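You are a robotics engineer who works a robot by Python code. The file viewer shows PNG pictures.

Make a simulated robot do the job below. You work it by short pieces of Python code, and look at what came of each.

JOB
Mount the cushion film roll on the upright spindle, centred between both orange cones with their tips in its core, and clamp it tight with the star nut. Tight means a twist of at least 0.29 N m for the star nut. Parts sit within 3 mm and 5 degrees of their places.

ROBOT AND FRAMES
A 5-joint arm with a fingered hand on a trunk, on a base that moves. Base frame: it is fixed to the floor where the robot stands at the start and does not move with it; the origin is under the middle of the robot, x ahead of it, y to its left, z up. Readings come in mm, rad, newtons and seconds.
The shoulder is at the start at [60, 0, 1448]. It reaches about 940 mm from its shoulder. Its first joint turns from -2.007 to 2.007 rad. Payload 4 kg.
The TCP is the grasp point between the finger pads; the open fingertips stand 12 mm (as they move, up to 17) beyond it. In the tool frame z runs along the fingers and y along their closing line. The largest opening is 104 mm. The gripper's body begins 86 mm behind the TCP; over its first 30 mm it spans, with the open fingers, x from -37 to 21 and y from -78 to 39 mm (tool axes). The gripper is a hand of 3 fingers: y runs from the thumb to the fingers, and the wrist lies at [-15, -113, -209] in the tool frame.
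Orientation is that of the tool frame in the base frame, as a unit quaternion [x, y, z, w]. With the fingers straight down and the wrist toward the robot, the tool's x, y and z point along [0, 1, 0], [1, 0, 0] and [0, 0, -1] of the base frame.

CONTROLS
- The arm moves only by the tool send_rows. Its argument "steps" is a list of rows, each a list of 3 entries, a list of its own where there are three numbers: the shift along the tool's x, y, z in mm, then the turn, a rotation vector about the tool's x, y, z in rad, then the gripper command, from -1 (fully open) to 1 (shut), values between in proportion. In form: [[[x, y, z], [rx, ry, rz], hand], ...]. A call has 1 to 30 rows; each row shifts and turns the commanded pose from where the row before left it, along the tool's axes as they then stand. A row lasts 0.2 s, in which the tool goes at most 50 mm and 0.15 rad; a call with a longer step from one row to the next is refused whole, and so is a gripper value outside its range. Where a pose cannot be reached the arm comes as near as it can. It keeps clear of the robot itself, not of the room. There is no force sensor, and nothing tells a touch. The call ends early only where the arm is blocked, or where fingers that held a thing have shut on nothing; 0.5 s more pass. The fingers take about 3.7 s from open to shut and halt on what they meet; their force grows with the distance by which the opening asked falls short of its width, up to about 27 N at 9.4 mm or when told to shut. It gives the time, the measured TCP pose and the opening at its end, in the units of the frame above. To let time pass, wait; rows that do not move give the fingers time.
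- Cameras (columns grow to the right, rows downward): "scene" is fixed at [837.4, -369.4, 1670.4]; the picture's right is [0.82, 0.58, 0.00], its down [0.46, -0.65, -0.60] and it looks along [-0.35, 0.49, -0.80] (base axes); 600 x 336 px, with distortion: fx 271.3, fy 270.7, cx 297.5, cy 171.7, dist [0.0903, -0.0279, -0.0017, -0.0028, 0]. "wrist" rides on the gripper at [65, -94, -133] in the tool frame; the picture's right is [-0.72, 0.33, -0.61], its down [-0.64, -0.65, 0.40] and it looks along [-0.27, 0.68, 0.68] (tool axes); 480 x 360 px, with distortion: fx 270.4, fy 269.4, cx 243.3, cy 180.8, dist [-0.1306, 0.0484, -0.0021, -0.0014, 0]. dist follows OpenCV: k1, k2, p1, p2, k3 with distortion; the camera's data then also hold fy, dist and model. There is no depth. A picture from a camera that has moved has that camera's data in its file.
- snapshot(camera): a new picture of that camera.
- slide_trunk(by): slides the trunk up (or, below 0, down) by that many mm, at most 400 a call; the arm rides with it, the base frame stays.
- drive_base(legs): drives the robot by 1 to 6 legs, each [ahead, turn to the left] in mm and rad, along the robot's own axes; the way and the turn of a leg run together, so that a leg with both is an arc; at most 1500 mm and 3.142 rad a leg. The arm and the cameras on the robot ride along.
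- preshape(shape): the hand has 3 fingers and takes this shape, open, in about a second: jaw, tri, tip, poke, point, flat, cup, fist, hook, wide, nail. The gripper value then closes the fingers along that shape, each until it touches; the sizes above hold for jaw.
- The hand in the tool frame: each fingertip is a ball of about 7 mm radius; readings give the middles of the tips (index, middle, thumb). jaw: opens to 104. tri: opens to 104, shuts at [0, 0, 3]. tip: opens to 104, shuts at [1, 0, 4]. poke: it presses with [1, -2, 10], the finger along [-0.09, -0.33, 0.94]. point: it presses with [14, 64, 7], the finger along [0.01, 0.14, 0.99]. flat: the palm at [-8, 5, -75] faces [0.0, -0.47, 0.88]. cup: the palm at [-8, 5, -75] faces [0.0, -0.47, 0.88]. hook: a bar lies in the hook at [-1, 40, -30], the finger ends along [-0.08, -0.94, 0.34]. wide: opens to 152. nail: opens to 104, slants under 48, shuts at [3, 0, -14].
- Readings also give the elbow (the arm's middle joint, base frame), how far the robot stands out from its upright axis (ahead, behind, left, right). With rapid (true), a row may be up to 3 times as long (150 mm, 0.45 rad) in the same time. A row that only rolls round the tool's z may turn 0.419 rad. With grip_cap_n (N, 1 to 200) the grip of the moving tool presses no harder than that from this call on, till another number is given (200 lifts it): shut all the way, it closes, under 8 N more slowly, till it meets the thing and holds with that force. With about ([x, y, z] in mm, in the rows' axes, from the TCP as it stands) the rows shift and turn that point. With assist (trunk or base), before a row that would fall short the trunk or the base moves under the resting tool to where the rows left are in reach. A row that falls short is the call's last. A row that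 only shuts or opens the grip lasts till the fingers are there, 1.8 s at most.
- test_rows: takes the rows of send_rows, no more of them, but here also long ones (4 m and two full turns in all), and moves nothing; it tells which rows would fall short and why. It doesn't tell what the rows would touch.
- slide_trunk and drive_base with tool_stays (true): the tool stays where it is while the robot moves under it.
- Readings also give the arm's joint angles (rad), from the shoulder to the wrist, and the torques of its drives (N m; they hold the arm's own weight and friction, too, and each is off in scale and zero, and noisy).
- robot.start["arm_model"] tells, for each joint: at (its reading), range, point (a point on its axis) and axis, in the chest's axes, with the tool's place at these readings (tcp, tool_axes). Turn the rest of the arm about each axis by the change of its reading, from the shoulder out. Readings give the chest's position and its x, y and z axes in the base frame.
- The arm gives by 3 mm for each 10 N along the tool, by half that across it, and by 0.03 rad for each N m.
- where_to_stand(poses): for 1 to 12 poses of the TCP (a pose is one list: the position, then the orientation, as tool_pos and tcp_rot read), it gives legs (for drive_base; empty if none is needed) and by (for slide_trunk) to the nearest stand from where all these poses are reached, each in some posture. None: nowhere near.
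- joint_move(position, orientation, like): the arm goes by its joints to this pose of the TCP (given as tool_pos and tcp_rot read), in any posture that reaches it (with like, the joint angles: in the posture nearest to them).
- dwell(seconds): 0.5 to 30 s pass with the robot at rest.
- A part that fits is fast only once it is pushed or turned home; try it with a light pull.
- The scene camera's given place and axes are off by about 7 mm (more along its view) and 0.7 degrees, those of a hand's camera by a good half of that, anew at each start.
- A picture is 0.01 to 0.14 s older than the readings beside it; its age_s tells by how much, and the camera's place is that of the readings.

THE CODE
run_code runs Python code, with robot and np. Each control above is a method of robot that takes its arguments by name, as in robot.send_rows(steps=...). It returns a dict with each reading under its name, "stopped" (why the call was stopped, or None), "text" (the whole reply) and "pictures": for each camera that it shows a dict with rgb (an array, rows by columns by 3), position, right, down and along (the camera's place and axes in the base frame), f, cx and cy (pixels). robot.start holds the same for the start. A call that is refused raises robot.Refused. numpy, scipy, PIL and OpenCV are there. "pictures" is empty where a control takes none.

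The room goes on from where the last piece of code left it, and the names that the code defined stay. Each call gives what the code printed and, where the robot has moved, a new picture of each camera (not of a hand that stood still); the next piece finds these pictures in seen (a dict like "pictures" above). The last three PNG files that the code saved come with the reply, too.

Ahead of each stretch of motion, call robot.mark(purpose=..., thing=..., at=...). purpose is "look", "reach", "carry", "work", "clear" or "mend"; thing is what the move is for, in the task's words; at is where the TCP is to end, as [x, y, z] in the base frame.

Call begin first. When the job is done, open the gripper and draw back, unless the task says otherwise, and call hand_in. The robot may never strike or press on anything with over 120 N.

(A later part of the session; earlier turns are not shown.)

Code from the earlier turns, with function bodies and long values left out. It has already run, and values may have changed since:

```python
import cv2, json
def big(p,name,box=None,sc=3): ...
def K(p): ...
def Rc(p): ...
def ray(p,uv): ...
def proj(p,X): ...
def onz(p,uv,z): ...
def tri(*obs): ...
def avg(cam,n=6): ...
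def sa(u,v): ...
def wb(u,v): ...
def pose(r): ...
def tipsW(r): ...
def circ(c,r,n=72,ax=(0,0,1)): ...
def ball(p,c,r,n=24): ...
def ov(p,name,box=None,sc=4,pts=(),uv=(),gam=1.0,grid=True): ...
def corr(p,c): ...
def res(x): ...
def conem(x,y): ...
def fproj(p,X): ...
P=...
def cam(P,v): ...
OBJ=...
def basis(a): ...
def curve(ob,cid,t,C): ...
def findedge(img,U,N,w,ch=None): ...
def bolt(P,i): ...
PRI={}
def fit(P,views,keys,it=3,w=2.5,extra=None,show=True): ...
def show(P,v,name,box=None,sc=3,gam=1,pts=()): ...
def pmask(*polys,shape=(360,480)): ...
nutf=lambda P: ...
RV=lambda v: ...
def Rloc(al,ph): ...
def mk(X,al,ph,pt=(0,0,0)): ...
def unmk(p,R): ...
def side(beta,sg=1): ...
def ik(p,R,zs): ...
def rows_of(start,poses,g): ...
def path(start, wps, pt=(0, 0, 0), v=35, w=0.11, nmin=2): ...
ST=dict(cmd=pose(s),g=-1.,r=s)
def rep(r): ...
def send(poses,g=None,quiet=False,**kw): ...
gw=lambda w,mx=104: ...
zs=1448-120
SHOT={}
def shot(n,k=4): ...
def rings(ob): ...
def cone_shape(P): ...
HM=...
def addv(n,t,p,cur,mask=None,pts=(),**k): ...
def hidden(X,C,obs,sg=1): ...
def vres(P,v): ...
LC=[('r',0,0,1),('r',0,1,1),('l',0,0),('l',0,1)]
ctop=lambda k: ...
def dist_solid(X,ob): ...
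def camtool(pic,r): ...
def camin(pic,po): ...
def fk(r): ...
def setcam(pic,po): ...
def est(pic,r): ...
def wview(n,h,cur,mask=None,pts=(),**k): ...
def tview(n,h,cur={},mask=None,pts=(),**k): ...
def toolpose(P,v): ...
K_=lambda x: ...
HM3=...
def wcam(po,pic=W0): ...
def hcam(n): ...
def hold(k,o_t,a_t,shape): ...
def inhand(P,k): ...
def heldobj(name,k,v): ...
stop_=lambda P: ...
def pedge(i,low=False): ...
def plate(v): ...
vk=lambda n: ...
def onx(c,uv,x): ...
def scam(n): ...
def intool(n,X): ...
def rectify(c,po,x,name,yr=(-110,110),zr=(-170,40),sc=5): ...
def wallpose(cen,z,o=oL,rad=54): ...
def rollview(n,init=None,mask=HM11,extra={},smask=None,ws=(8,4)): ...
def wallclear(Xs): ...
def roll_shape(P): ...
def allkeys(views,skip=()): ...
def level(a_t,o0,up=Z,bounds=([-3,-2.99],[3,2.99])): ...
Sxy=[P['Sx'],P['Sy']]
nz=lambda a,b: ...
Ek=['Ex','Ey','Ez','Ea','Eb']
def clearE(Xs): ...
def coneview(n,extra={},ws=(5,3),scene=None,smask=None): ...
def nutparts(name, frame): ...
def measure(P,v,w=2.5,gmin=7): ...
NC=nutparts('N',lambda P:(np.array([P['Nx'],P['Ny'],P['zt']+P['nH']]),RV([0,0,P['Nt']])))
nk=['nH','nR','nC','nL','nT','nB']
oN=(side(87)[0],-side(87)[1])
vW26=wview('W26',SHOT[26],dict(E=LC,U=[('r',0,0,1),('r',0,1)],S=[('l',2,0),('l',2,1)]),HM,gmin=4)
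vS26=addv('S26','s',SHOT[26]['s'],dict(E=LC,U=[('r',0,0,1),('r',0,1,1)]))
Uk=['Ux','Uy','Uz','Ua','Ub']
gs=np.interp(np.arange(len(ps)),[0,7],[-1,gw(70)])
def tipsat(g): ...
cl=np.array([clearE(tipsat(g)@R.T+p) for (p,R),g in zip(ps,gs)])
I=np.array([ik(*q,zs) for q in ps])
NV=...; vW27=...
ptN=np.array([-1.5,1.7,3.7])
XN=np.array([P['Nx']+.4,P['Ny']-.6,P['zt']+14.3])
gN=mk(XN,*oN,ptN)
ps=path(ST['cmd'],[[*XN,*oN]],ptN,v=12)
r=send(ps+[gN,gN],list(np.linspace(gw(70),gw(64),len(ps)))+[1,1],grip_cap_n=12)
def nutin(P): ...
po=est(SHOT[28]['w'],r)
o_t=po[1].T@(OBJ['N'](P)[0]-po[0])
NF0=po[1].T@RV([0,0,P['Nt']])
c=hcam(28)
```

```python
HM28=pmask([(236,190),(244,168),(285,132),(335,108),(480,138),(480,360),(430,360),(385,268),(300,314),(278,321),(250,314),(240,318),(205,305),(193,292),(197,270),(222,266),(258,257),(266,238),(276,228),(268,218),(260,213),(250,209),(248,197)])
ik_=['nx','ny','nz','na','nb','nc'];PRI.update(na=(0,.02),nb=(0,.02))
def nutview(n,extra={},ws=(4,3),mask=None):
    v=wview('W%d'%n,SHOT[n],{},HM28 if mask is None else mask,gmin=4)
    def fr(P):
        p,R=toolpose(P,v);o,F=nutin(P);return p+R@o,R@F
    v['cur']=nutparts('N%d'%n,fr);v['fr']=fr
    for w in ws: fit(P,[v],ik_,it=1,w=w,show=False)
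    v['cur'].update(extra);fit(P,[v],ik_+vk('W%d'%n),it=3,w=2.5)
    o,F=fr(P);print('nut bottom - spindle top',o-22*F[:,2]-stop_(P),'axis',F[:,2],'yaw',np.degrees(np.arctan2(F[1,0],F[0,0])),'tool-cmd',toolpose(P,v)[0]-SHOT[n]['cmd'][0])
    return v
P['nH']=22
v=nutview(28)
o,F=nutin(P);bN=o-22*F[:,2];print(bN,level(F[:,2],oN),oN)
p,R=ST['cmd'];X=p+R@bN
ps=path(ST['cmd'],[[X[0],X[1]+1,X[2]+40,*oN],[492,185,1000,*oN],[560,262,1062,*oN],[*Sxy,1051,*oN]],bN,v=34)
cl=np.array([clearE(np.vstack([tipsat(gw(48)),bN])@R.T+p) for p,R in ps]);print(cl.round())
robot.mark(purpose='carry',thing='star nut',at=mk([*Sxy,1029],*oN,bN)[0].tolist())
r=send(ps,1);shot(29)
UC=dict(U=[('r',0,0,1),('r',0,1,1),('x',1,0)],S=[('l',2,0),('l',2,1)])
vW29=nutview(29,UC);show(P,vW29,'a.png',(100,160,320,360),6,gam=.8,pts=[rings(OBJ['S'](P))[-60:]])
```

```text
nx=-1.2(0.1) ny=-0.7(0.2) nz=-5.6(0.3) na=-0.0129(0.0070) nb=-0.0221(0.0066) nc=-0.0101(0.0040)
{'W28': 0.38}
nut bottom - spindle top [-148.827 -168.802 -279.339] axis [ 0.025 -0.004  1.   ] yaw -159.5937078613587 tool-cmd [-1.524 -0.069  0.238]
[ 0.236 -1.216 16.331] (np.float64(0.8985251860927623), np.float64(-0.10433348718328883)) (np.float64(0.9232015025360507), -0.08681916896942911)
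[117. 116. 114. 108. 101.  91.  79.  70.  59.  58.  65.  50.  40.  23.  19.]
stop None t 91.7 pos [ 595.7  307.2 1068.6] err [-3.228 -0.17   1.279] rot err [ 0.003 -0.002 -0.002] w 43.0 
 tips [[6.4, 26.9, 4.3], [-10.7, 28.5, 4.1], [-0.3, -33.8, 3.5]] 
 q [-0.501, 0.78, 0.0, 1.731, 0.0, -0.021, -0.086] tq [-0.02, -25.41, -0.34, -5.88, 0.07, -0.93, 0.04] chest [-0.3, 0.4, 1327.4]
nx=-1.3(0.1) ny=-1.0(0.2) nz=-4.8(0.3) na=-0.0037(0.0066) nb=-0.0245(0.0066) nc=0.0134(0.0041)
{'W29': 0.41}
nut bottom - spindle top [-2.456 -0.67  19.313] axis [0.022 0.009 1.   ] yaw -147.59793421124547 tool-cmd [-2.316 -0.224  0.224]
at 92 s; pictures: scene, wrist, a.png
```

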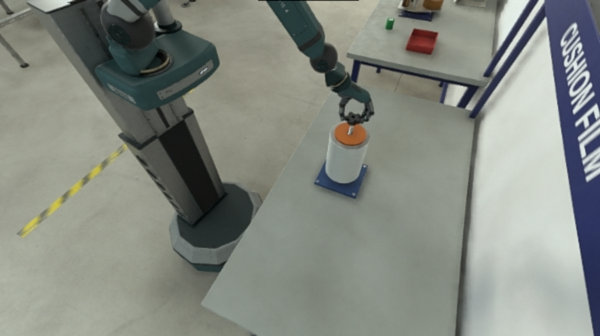

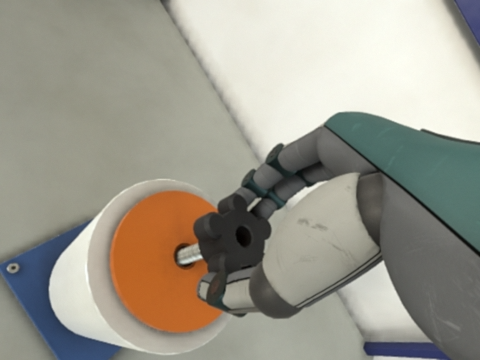

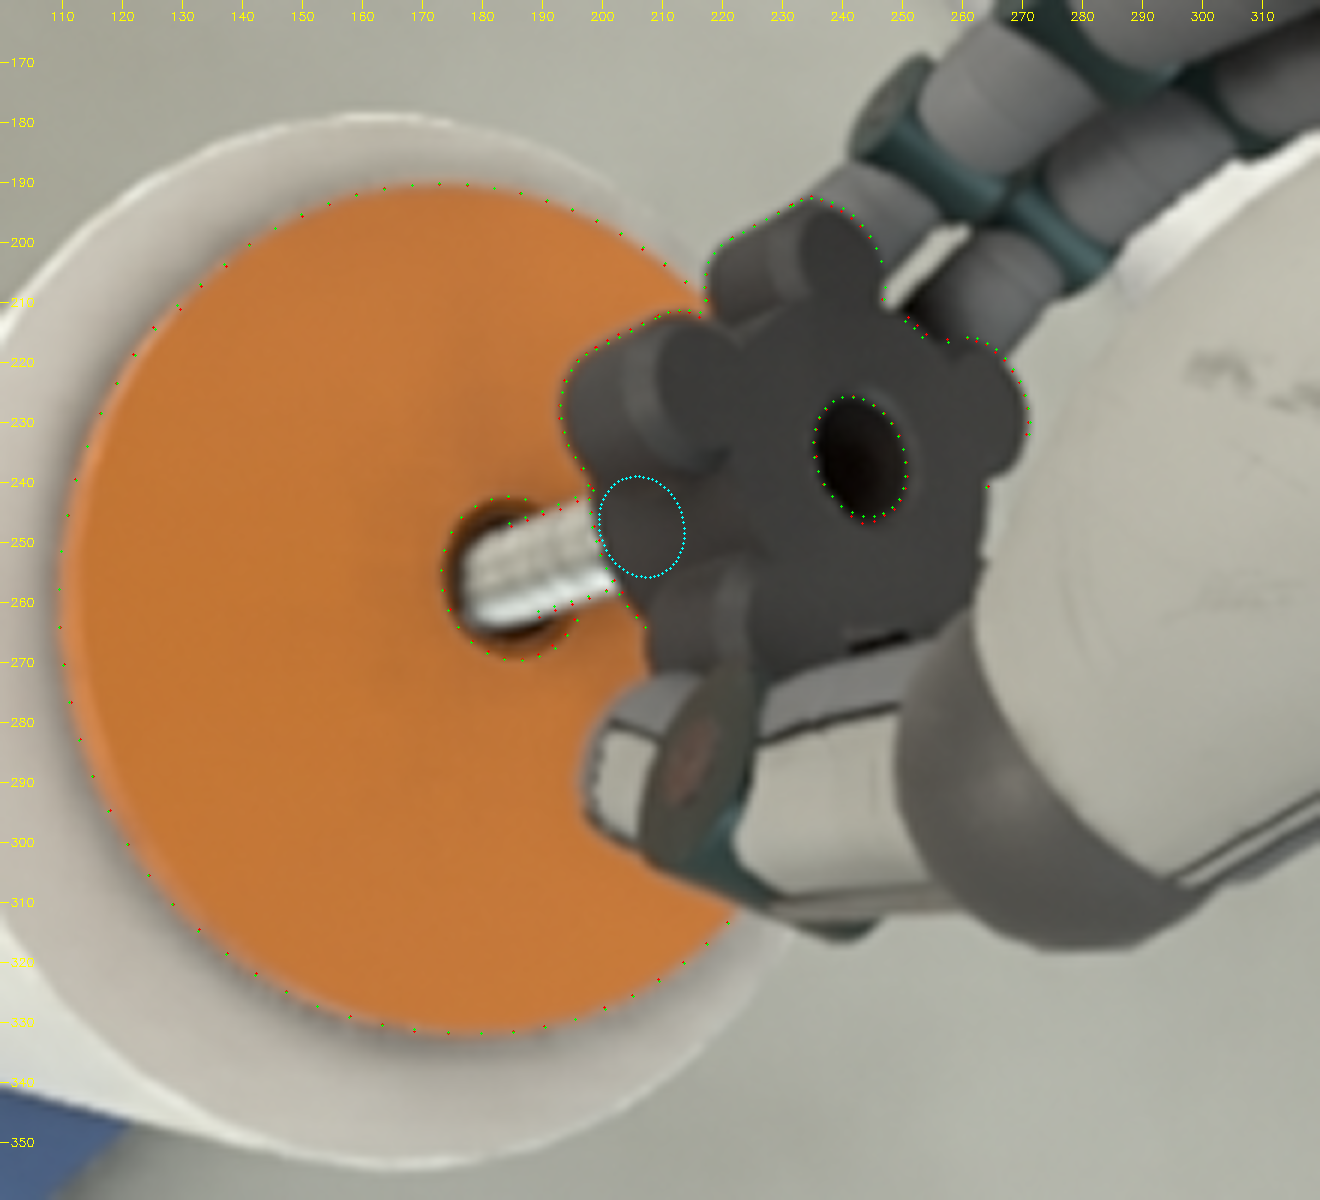

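```python
PRI.update(Ux=(P['Sx'],.25),Uy=(P['Sy'],.25),nH=(22,.5),nch=(1.5,.5),nbd=(.7,.5));P.update(nch=1.5,nbd=.7)
def nutparts(name,frame):
    OBJ[name]=lambda P:(lambda o,F:(o,F[:,2],[(-P['nH'],P['nR'],0,P['nR'])],[(-P['nbd'],P['nB'])]))(*frame(P))
    for i in range(5):
        def f(P,i=i):
            o,F=frame(P);return o+P['nC']*F@[np.cos(i*2*np.pi/5),np.sin(i*2*np.pi/5),0],F[:,2],[(-P['nT'],P['nL'],-P['nch'],P['nL']),(-P['nch'],P['nL'],0,P['nL']-P['nch'])],[]
        OBJ[name+'l%d'%i]=f
    return dict({name:[('r',0,0,1),('r',0,1,1),('l',0,0,1),('l',0,1,1),('x',0,0)]},**{name+'l%d'%i:[('r',0,0,1),('r',0,1,1),('r',1,1,1),('l',0,0,1),('l',0,1,1)] for i in range(5)})
NC=nutparts('N',lambda P:(np.array([P['Nx'],P['Ny'],P['zt']+P['nH']]),RV([0,0,P['Nt']])))
vW27['cur']=dict(NC,E=[]);plate(vW27);vW27['pts']=[(lambda P:bolt(P,0),(224,129.3),1.)]
NV=[dict(v,cur=NC) for v in NV[:2]]+[vW27]
fit(P,NV,['Nx','Ny','Nt','nch','nbd']+nk+vk('W27'),it=3,w=2)
vW29=nutview(29,UC,ws=(2,));vW29['cur']['E']=LC;plate(vW29)
vS29=addv('S29','s',SHOT[29]['s'],dict(E=[('r',0,0,1)],U=[('r',0,1,1)]))
vW26['cur']['E']=[];vS26['cur']['E']=[('r',0,0,1)];vW27['cur']['E']=LC
fit(P,[vW29,vS29,vW26,vS26,vW27],ik_+Ek+Uk+vk('W29')+vk('W26')+vk('W27'),it=3,w=2.5)
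o,F=vW29['fr'](P);print(o-P['nH']*F[:,2]-stop_(P),F[:,2],toolpose(P,vW29)[0]-ST['cmd'][0])
show(P,vW29,'a.png',(0,160,320,360),4,gam=.8)
c=scam(29);ov(c,'b.png',(330,95,380,145),18,[np.vstack([rings(OBJ[n](P))[::2] for n in vW29['cur'] if n[0]=='N'])],gam=.7)
```

```text
code6:85: RuntimeWarning: invalid value encountered in sqrt
  sd=np.sqrt(np.diag(np.linalg.pinv(o.jac.T@o.jac,rcond=1e-16)))
Nx=453.6(0.2) Ny=138.2(0.1) Nt=-2.7743(0.0025) nch=1.4(0.2) nbd=0.7(0.5) nH=22.1(0.4) nR=17.5(0.2) nC=20.1(0.1) nL=7.8(0.1) nT=12.3(0.3) nB=-444073.1(nan)
{'W0': 0.41, 'W1': 0.41, 'W27': 0.2}
nx=-1.4(0.1) ny=-1.5(0.3) nz=-5.6(0.5) na=-0.0130(0.0070) nb=-0.0076(0.0092) nc=0.0115(0.0040)
{'W29': 0.24}
nut bottom - spindle top [-2.576 -0.576 20.117] axis [ 0.013 -0.007  1.   ] yaw -147.7068555652705 tool-cmd [-2.316 -0.224  0.224]
nx=-1.4(0.1) ny=-1.4(0.3) nz=-5.6(0.5) na=-0.0132(0.0070) nb=-0.0071(0.0092) nc=0.0116(0.0040) Ex=597.9(0.1) Ey=305.8(0.1) Ez=789.1(0.2) Ea=-0.0026(0.0012) Eb=-0.0002(0.0010) Ux=597.9(0.2) Uy=306.0(0.1) Uz=1001.9(0.3) Ua=0.0022(0.0041) Ub=0.0006(0.0028)
{'W29': 0.24, 'S29': 0.35, 'W26': 0.25, 'S26': 0.21, 'W27': 0.21}
[-2.126 -0.012 19.967] [ 0.011 -0.007  1.   ] [-1.902  0.343  0.234]
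at 92 s; pictures: a.png, b.png
```

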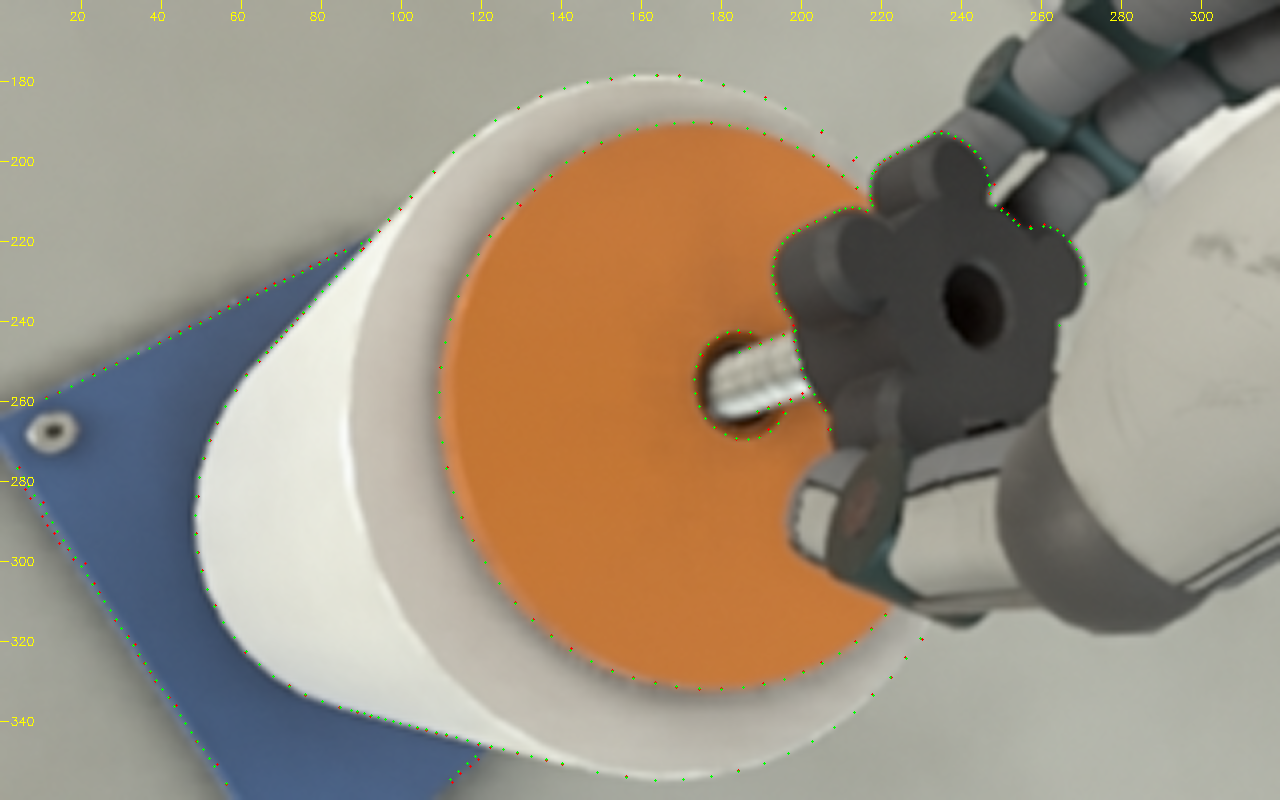

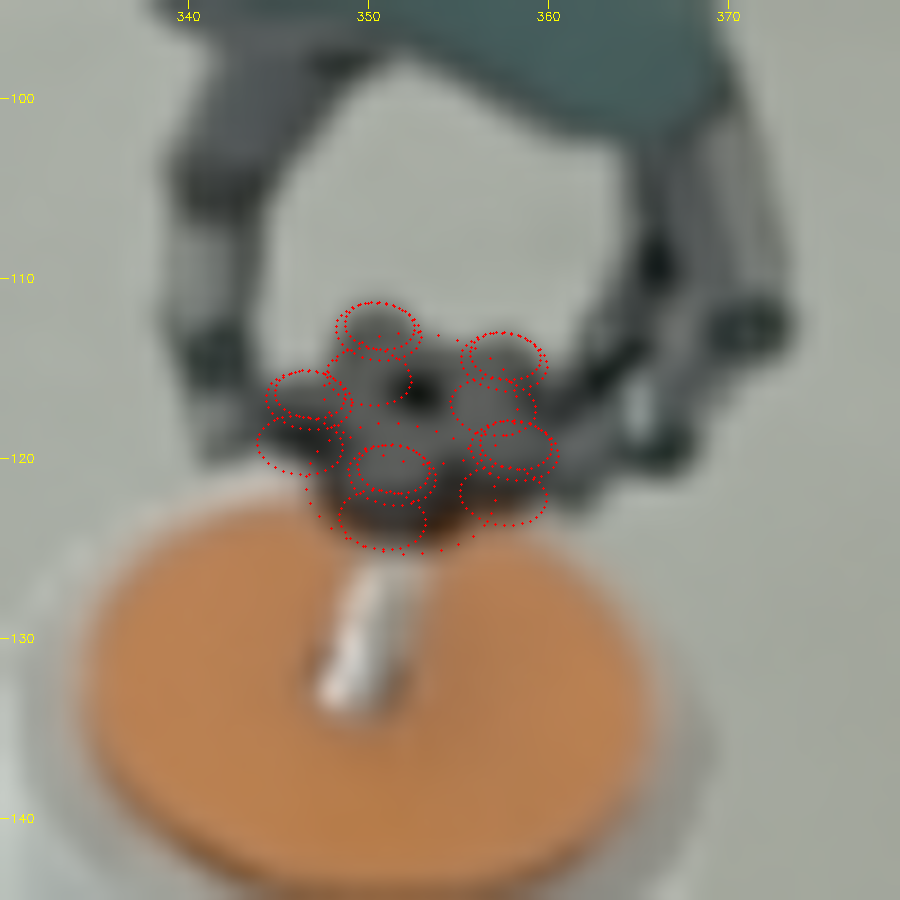

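```python
P['nB']=6.1
p,R=ST['cmd'];X=p+R@bN+[2.1,0,0]
r=send([mk(X-[0,0,d],*oN,bN) for d in (4,10,15,17.5)],1);shot(30)
def nutcheck(n,mask=None):
    v=wview('W%d'%n,SHOT[n],{},HM28 if mask is None else mask,gmin=4)
    def fr(P):
        p,R=toolpose(P,v);o,F=nutin(P);return p+R@o,R@F
    v['cur']=nutparts('N%d'%n,fr);v['fr']=fr
    for w in (4,3): fit(P,[v],ik_,it=1,w=w,show=False)
    v['cur'].update(UC,E=LC);plate(v);fit(P,[v],ik_+vk('W%d'%n),it=3,w=3)
    o,F=fr(P);print('nut bottom - spindle top',o-22*F[:,2]-stop_(P),'axis',F[:,2],'yaw',np.degrees(np.arctan2(F[1,0],F[0,0])),'tool-cmd',toolpose(P,v)[0]-SHOT[n]['cmd'][0])
    return v
v=nutcheck(30);show(P,v,'a.png',(100,160,320,360),5,gam=.8)
```

```text
stop None t 92.7 pos [ 598.8  307.9 1050.6] err [-2.23   0.531  0.779] rot err [ 0.002 -0.003 -0.002] w 43.1 
 tips [[6.4, 26.9, 4.3], [-10.7, 28.5, 4.1], [-0.3, -33.8, 3.5]] 
 q [-0.499, 0.824, 0.0, 1.714, 0.0, -0.049, -0.086] tq [-0.31, -25.71, -0.67, -6.15, 0.05, -1.04, 0.01] chest [-0.4, 0.3, 1327.4]
nx=-1.1(0.2) ny=-1.0(0.3) nz=-5.4(0.5) na=-0.0109(0.0070) nb=-0.0087(0.0094) nc=-0.0010(0.0039)
{'W30': 0.23}
nut bottom - spindle top [0.23  0.976 2.508] axis [ 0.009 -0.004  1.   ] yaw -148.46931989572994 tool-cmd [-1.895  0.945  0.399]
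at 93 s; pictures: scene, wrist, a.png
```

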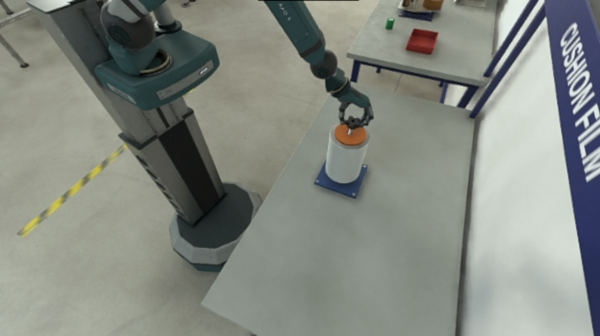

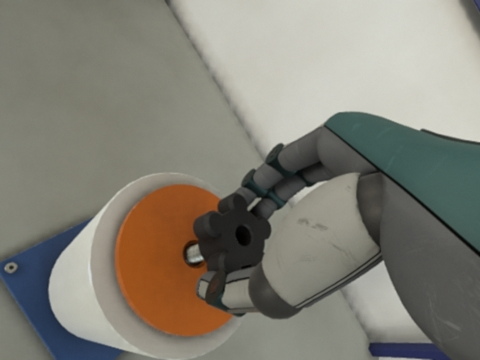

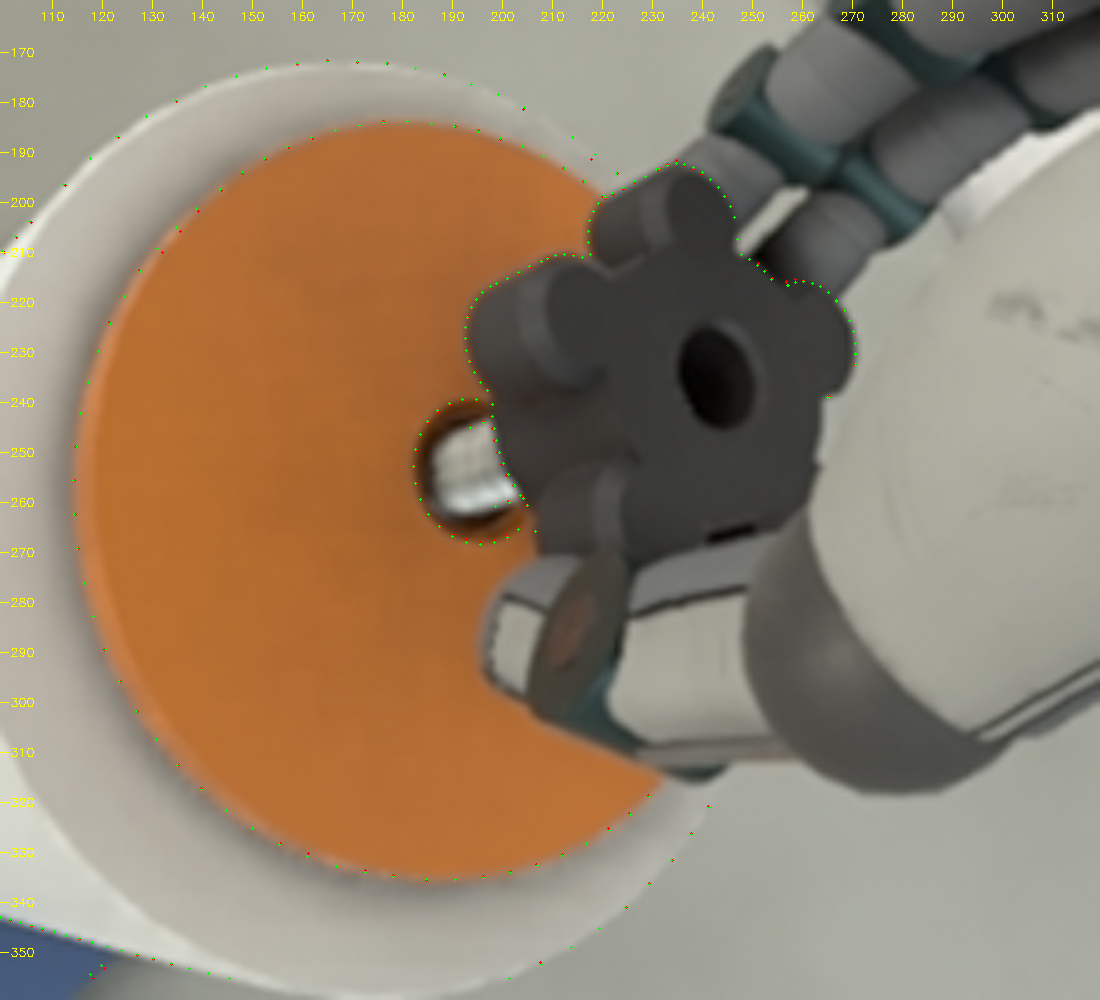

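```python
p,R=ST['cmd'];X=p+R@bN+[-.25,-.85,0]
r=send([mk(X-[0,0,d],*oN,bN) for d in (1,3,5,6.5)],1);shot(31)
v=nutcheck(31);show(P,v,'a.png',(100,160,320,360),5,gam=.8)
```

```text
stop None t 93.9 pos [ 599.2  306.2 1044.5] err [-1.581 -0.318  1.179] rot err [ 0.002 -0.003 -0.001] w 43.1 
 tips [[6.4, 26.9, 4.3], [-10.7, 28.5, 4.1], [-0.3, -33.8, 3.5]] 
 q [-0.497, 0.838, 0.0, 1.712, 0.0, -0.061, -0.086] tq [0.0, -25.56, -0.26, -5.85, 0.04, -0.98, -0.06] chest [-0.4, 0.3, 1327.4]
nx=-1.0(0.2) ny=-1.2(0.3) nz=-5.6(0.5) na=-0.0105(0.0071) nb=-0.0115(0.0095) nc=-0.0027(0.0040)
{'W31': 0.22}
nut bottom - spindle top [ 0.072 -0.129 -4.159] axis [ 0.011 -0.002  1.   ] yaw -148.53287551878358 tool-cmd [-1.53   0.763 -0.034]
at 94 s; pictures: scene, wrist, a.png
```

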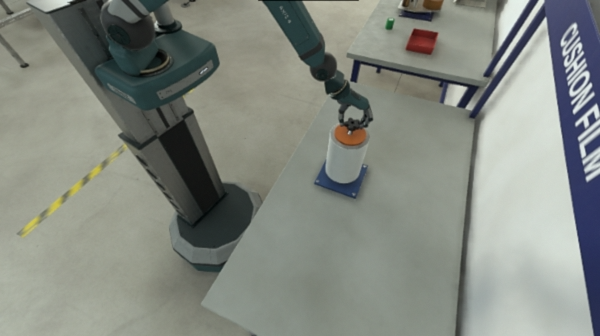

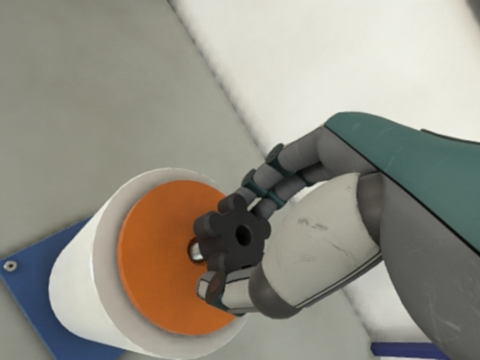

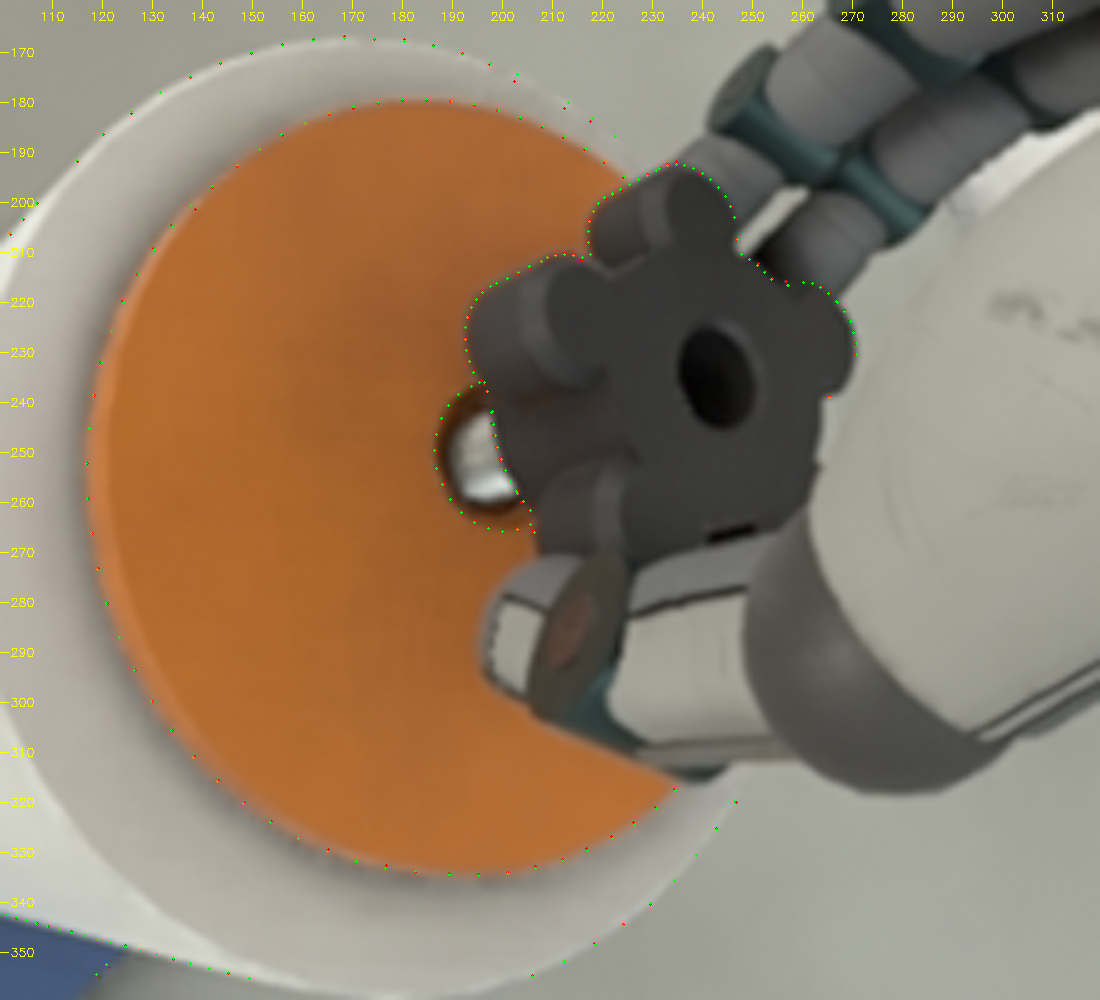

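```python
p,R=ST['cmd'];X=p+R@bN;d=0
while d<24:
    d+=4
    r=send([mk(X-[0,0,d],*oN,bN)],1,quiet=True);tq=r['joint torques'];print(d,r['tool_pos'],tq)
    if tq[1]>-24.0 or r['stopped']: break
shot(32);rep(r)
v=nutcheck(32);show(P,v,'a.png',(100,140,320,360),5,gam=.8)
```

```text
4 [599.3, 307.0, 1041.1] [-0.09, -26.72, -0.84, -6.14, 0.05, -0.93, 0.01]
8 [598.9, 306.7, 1036.2] [0.54, -26.44, -0.44, -6.06, 0.1, -1.18, 0.04]
12 [599.3, 307.3, 1032.5] [-0.07, -25.16, -0.57, -6.02, 0.05, -0.8, 0.08]
16 [599.2, 306.6, 1027.8] [0.07, -24.87, -0.8, -5.53, 0.08, -0.83, 0.02]
20 [598.4, 306.7, 1027.9] [0.96, -20.72, -0.72, -4.28, 0.04, -0.21, -0.11]
stop None t 96.7 pos [ 598.4  306.7 1027.9] err [-2.381  0.182  4.579] rot err [ 0.002 -0.008  0.001] w 43.5 
 tips [[6.0, 27.1, 4.1], [-11.2, 26.6, 4.0], [1.4, -34.0, 3.4]] 
 q [-0.497, 0.878, 0.0, 1.698, 0.0, -0.089, -0.087] tq [0.96, -20.72, -0.72, -4.28, 0.04, -0.21, -0.11] chest [-0.8, 0.6, 1328.0]
nx=-0.9(0.2) ny=-1.9(0.3) nz=-6.5(0.5) na=-0.0053(0.0074) nb=-0.0035(0.0092) nc=-0.0133(0.0043)
{'W32': 0.35}
nut bottom - spindle top [ -0.082  -0.16  -19.229] axis [-0.002 -0.003  1.   ] yaw -149.1420534142407 tool-cmd [-1.288  0.934  4.07 ]
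at 97 s; pictures: scene, wrist, a.png
```

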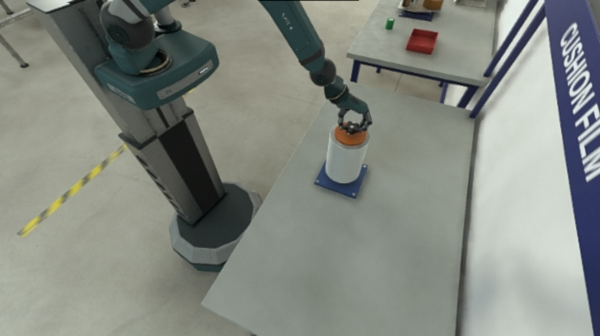

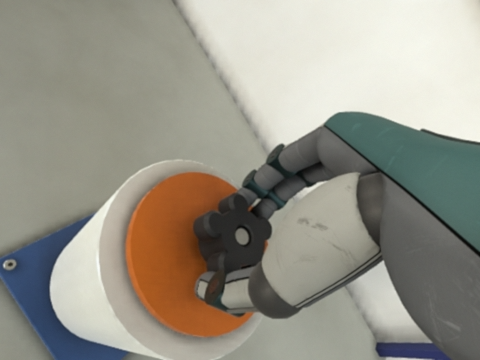

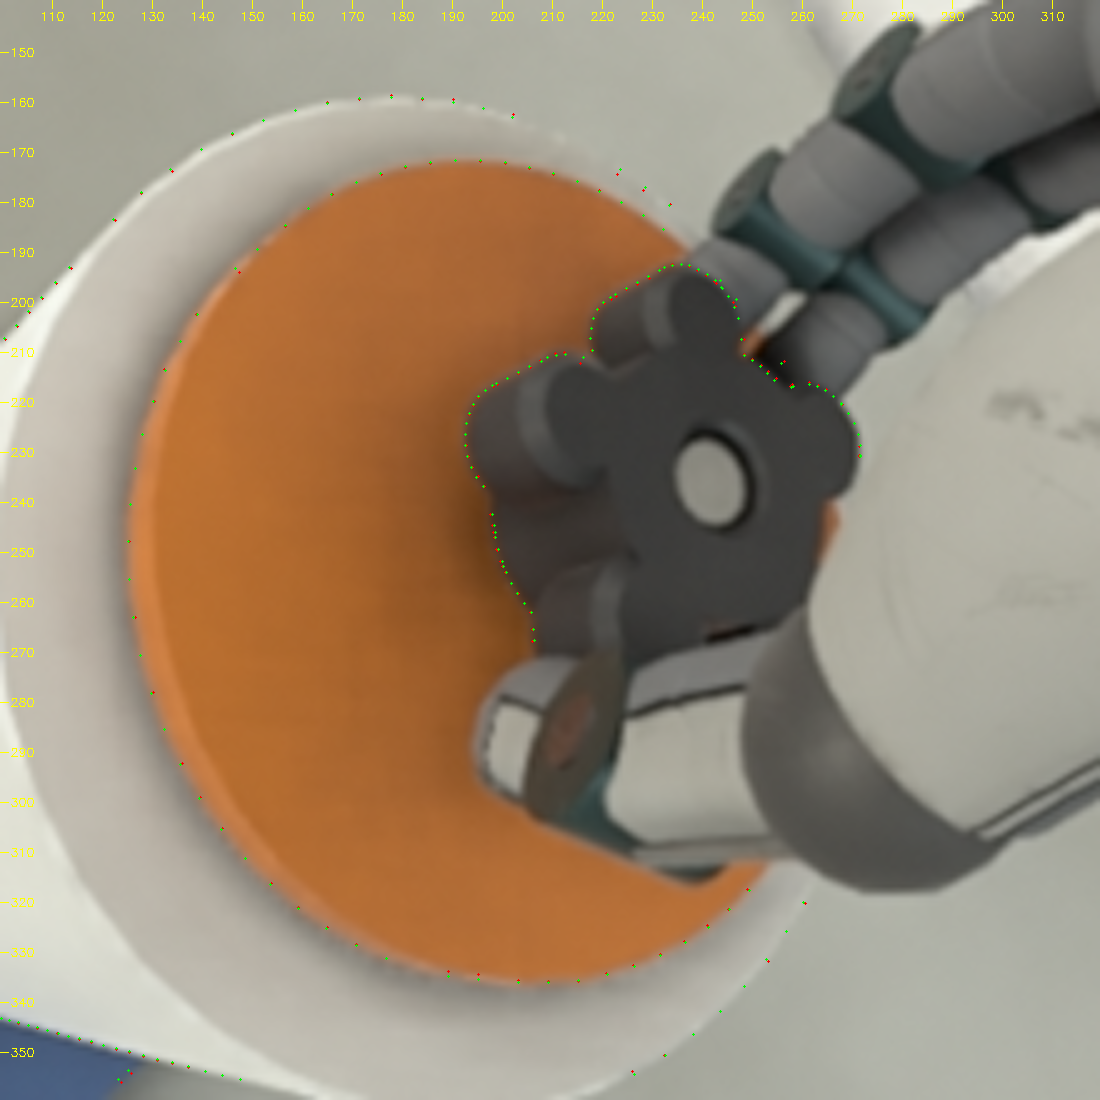

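```python
ptT=np.array([0,-59.3,2.]);CEN=np.array(Sxy)+[1.5,-.8]
def crank(az,rad,z): return mk([CEN[0]+rad*np.cos(np.radians(az)),CEN[1]+rad*np.sin(np.radians(az)),z],*oN,ptT)
p,R=ST['cmd'];q=mk(p+[0,0,3],*oN)
robot.mark(purpose='work',thing='star nut',at=crank(-190,29,1020)[0].tolist())
r=send([q,q],[gw(52),-1],grip_cap_n=200);print(q[0]+q[1]@ptT-[*CEN,0])
ent=[crank(-155,53,1024.5),crank(-168,45,1024.5),crank(-180,37,1024.5),crank(-186,31,1024.5),crank(-196,29.3,1024.5)]
AZ=-196-22.5*np.arange(1,17)
ps=ent+[crank(a,29,1024.5-2*(i+1)/16) for i,a in enumerate(AZ)];az=AZ[-1]
r=send(ps,-1);shot(33)
ov(hcam(33),'a.png',(100,140,340,360),5,[rings(OBJ['S'](P))[-60:],ball(hcam(33),tipsW(r)[2],7)],gam=.8);ov(scam(33),'b.png',(325,95,385,150),16,gam=.7)
```

```text
stop None t 98.0 pos [ 598.3  307.3 1027.5] err [-2.481  0.782  1.179] rot err [ 0.003 -0.006  0.001] w 103.8 
 tips [[6.6, 57.7, 3.4], [-10.5, 59.8, 4.1], [1.2, -58.6, 0.8]] 
 q [-0.497, 0.876, 0.0, 1.703, 0.0, -0.089, -0.086] tq [0.25, -25.83, -0.78, -5.65, 0.03, -0.89, -0.04] chest [0.4, 0.3, 1326.7]
[ -48.963  -30.746 1024.323]
stop None t 102.7 pos [ 617.1  346.6 1023.7] err [-3.451 -0.634 -0.797] rot err [ 0.002 -0.005  0.004] w 103.8 
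 tips [[6.6, 57.7, 3.4], [-10.5, 59.8, 4.1], [3.5, -60.3, 0.9]] 
 q [-0.538, 0.955, 0.0, 1.536, 0.0, 0.0, -0.089] tq [0.57, -27.01, -0.66, -6.61, 0.03, -1.57, 0.01] chest [0.1, 0.5, 1327.2]
at 103 s; pictures: scene, wrist, a.png, b.png
```

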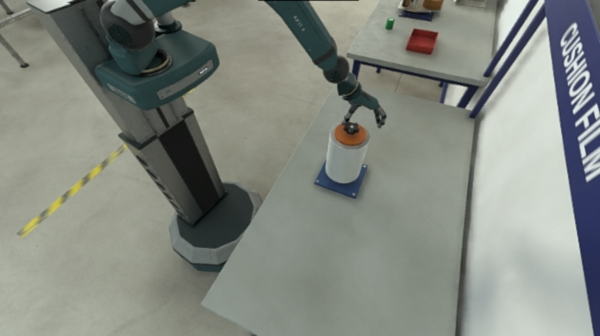

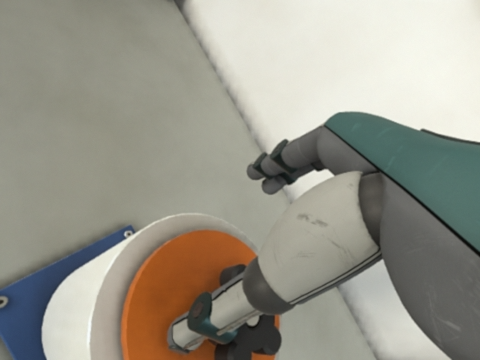

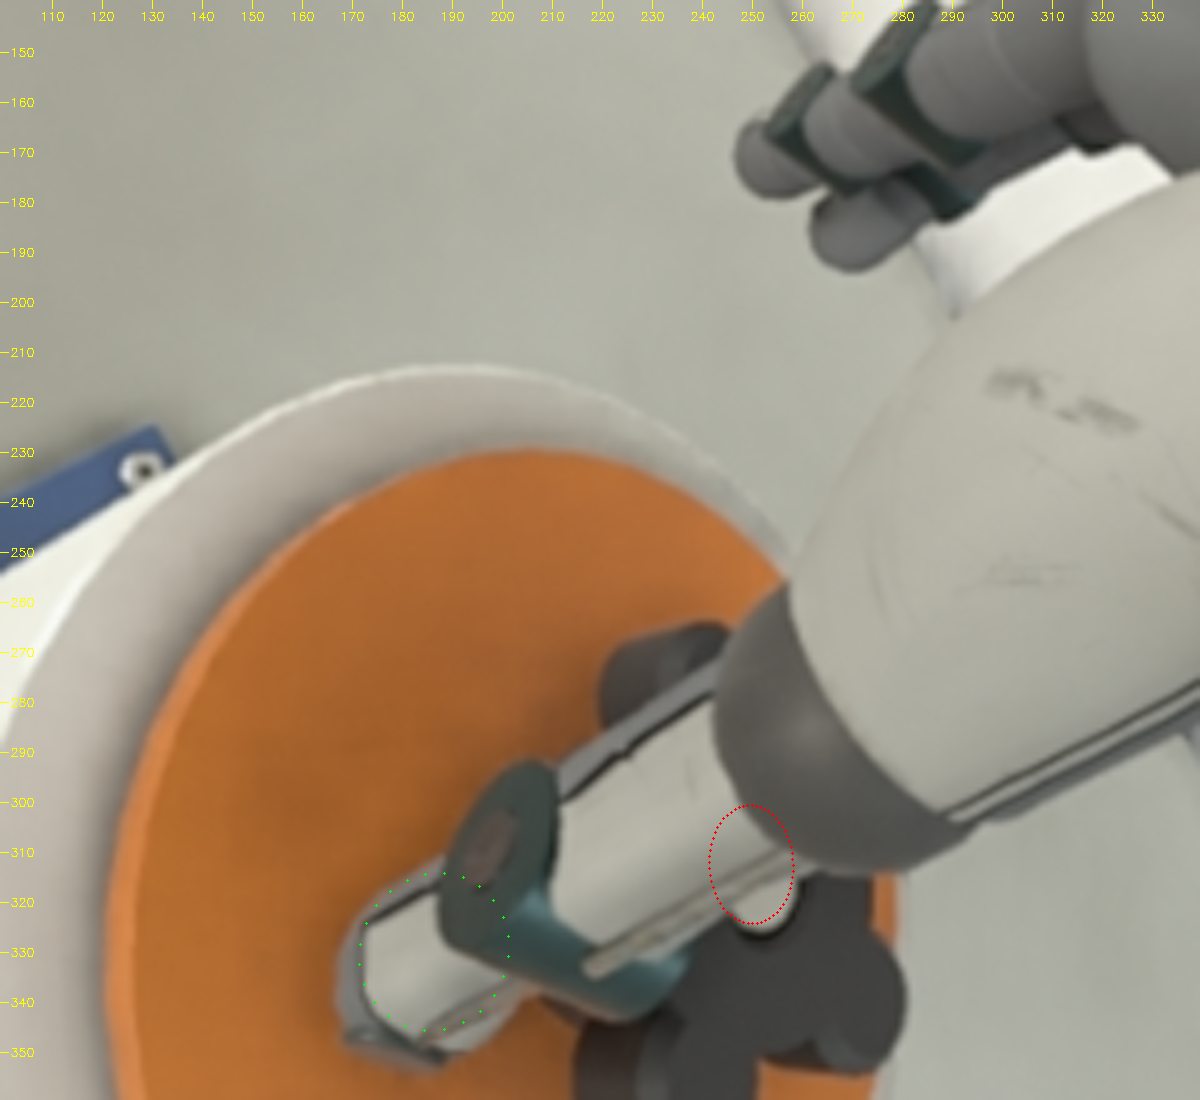

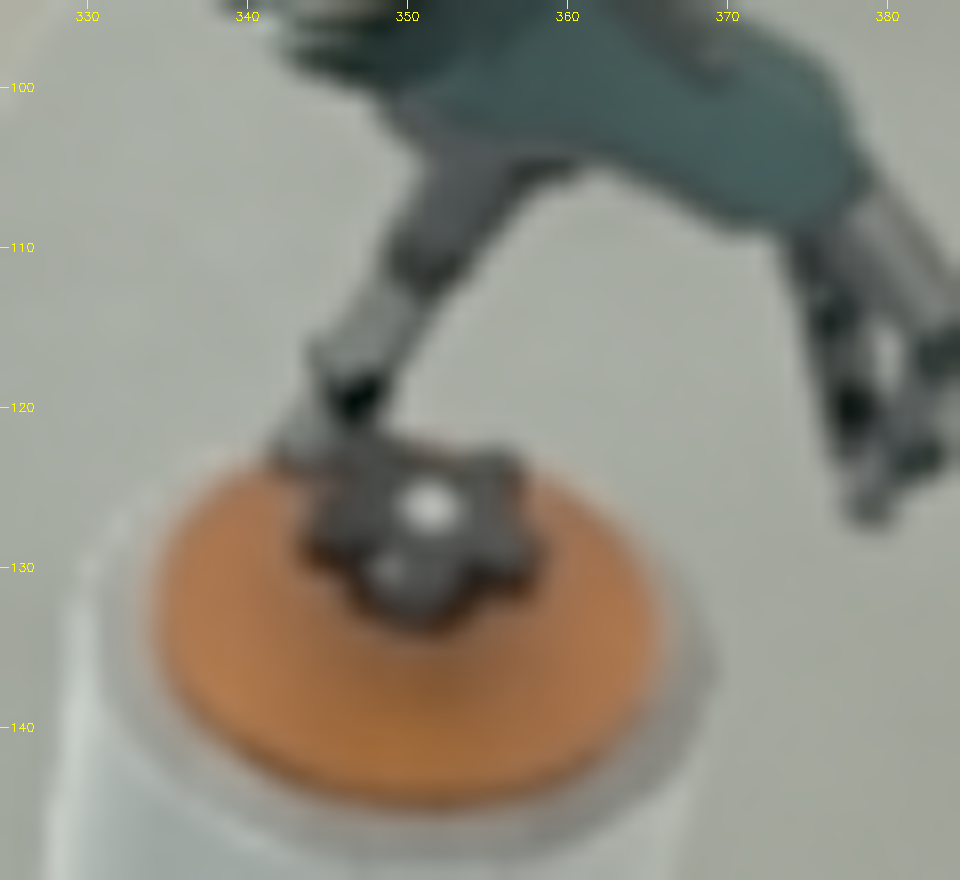

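```python
P.update(Qz=1031.,Qt=0.)
NQ=nutparts('NQ',lambda P:(np.array([P['Sx'],P['Sy'],P['Qz']]),RV([0,0,P['Qt']])))
HMo=pmask([(243,165),(262,148),(285,135),(320,122),(335,108),(380,112),(480,138),(480,360),(432,360),(405,325),(380,268),(292,316),(265,319),(243,333),(232,347),(208,345),(195,359),(162,359),(162,320),(198,286),(215,290),(238,270),(240,258),(255,250),(268,222),(282,203),(262,197)])
def nutstate(n,mask=HMo,zr=(1022,1036),name='a.png',box=(100,180,340,360)):
    v=wview('W%d'%n,SHOT[n],dict(U=UC['U'][:2],E=LC),mask,gmin=4);plate(v)
    fit(P,[v],vk(v['n']),it=3,w=4,show=False);c=cam(P,v)
    img=v['p']['rgb'];dark=((img[...,0]-img[...,2])<30)&(img.sum(2)<290)
    u0=fproj(c,np.array([*Sxy,1020]))[0];yy,xx=np.mgrid[:360,:480];roi=(mask==0)&(np.hypot(xx-u0[0],yy-u0[1])<70);best=[]
    for z in np.arange(*zr,1.5):
        for t in np.radians(np.arange(0,72,3)):
            Q=dict(P,Qz=z,Qt=t);m=np.zeros((360,480),np.uint8)
            for k in NQ:
                o,a,so,_=OBJ[k](Q);pts=np.vstack([circ(o+h*a,rr,16) for s_ in so for h,rr in (s_[:2],s_[2:])])
                cv2.fillConvexPoly(m,cv2.convexHull((fproj(c,pts)*8).astype(np.int32)),1,shift=3)
            best.append((((m>0)!=dark)[roi].sum(),z,t))
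    _,P['Qz'],P['Qt']=min(best);v['cur'].update(NQ)
    fit(P,[v],['Qz','Qt']+vk(v['n']),it=3,w=2.5)
    p,R=toolpose(P,v);tw=np.array(SHOT[n]['r']['fingertips'])@R.T+p-[*Sxy,0]
    print('gap %.1f'%(P['Qz']-P['nH']-P['Uz']),'lobes',np.sort((np.degrees(P['Qt'])+72*np.arange(5))%360).round(1),'tips az,rad,z',np.c_[np.degrees(np.arctan2(tw[:,1],tw[:,0]))%360,np.hypot(tw[:,0],tw[:,1]),tw[:,2]].round(1).tolist(),'tool-cmd',p-SHOT[n]['cmd'][0])
    show(P,v,name,box,5,gam=.8);return v
v=nutstate(33);print(az%360)
```

```text
Qz=1032.3(0.2) Qt=0.0675(0.0043)
{'W33': 0.31}
gap 8.3 lobes [  3.9  75.9 147.9 219.9 291.9] tips az,rad,z [[51.7, 101.9, 1020.6], [42.0, 100.4, 1020.8], [162.6, 33.5, 1022.9]] tool-cmd [-2.826  0.664 -0.323]
164.0
at 103 s; pictures: a.png
```

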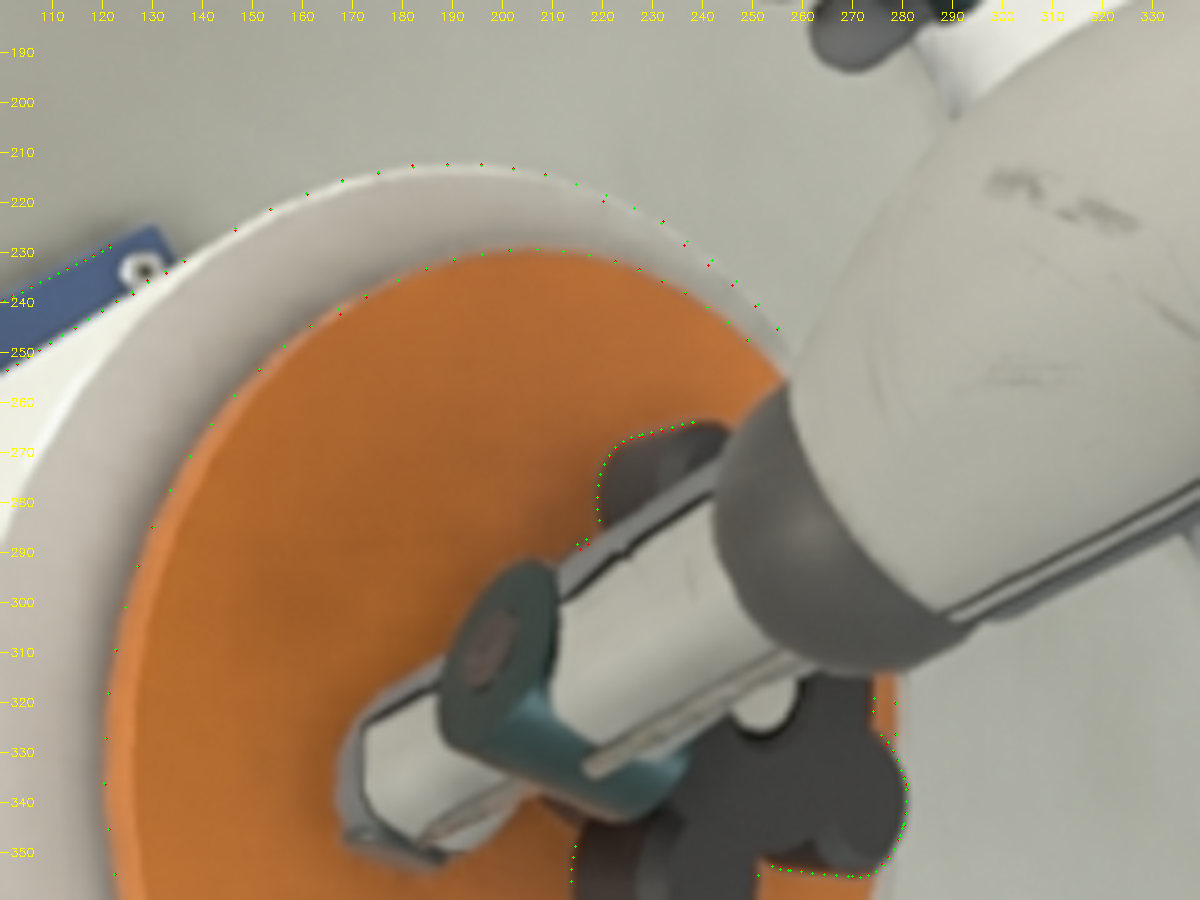

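```python
ptT=np.array([0.3,-58.5,1.5]);CEN=np.array(Sxy)+[2.0,-.75]
AZ=np.linspace(176,-470,29)[1:]
ps=[crank(178,29,1024.5),crank(176,26,1025)]+[crank(a,26.3,1025-3.5*(i+1)/28) for i,a in enumerate(AZ)];az=AZ[-1]
r=send(ps,-1);shot(34)
v=nutstate(34,box=(60,160,300,360));print(az%360)
```

```text
stop None t 109.2 pos [ 639.1  311.  1023.9] err [-2.376  0.291  0.886] rot err [ 0.003 -0.002  0.002] w 93.6 
 tips [[6.6, 57.7, 3.4], [-10.5, 59.8, 4.1], [0.3, -55.1, 1.4]] 
 q [-0.475, 0.953, 0.0, 1.539, 0.0, -0.003, -0.087] tq [-3.25, -26.84, -0.92, -6.43, 0.07, -0.77, 0.24] chest [1.2, 0.8, 1326.6]
Qz=1028.9(0.1) Qt=-0.0068(0.0025)
{'W34': 0.41}
gap 4.9 lobes [ 71.6 143.6 215.6 287.6 359.6] tips az,rad,z [[24.9, 95.7, 1020.3], [15.4, 101.1, 1020.6], [254.6, 24.4, 1022.1]] tool-cmd [-2.492  0.4    0.781]
250.0
at 112 s; pictures: scene, wrist, a.png
```

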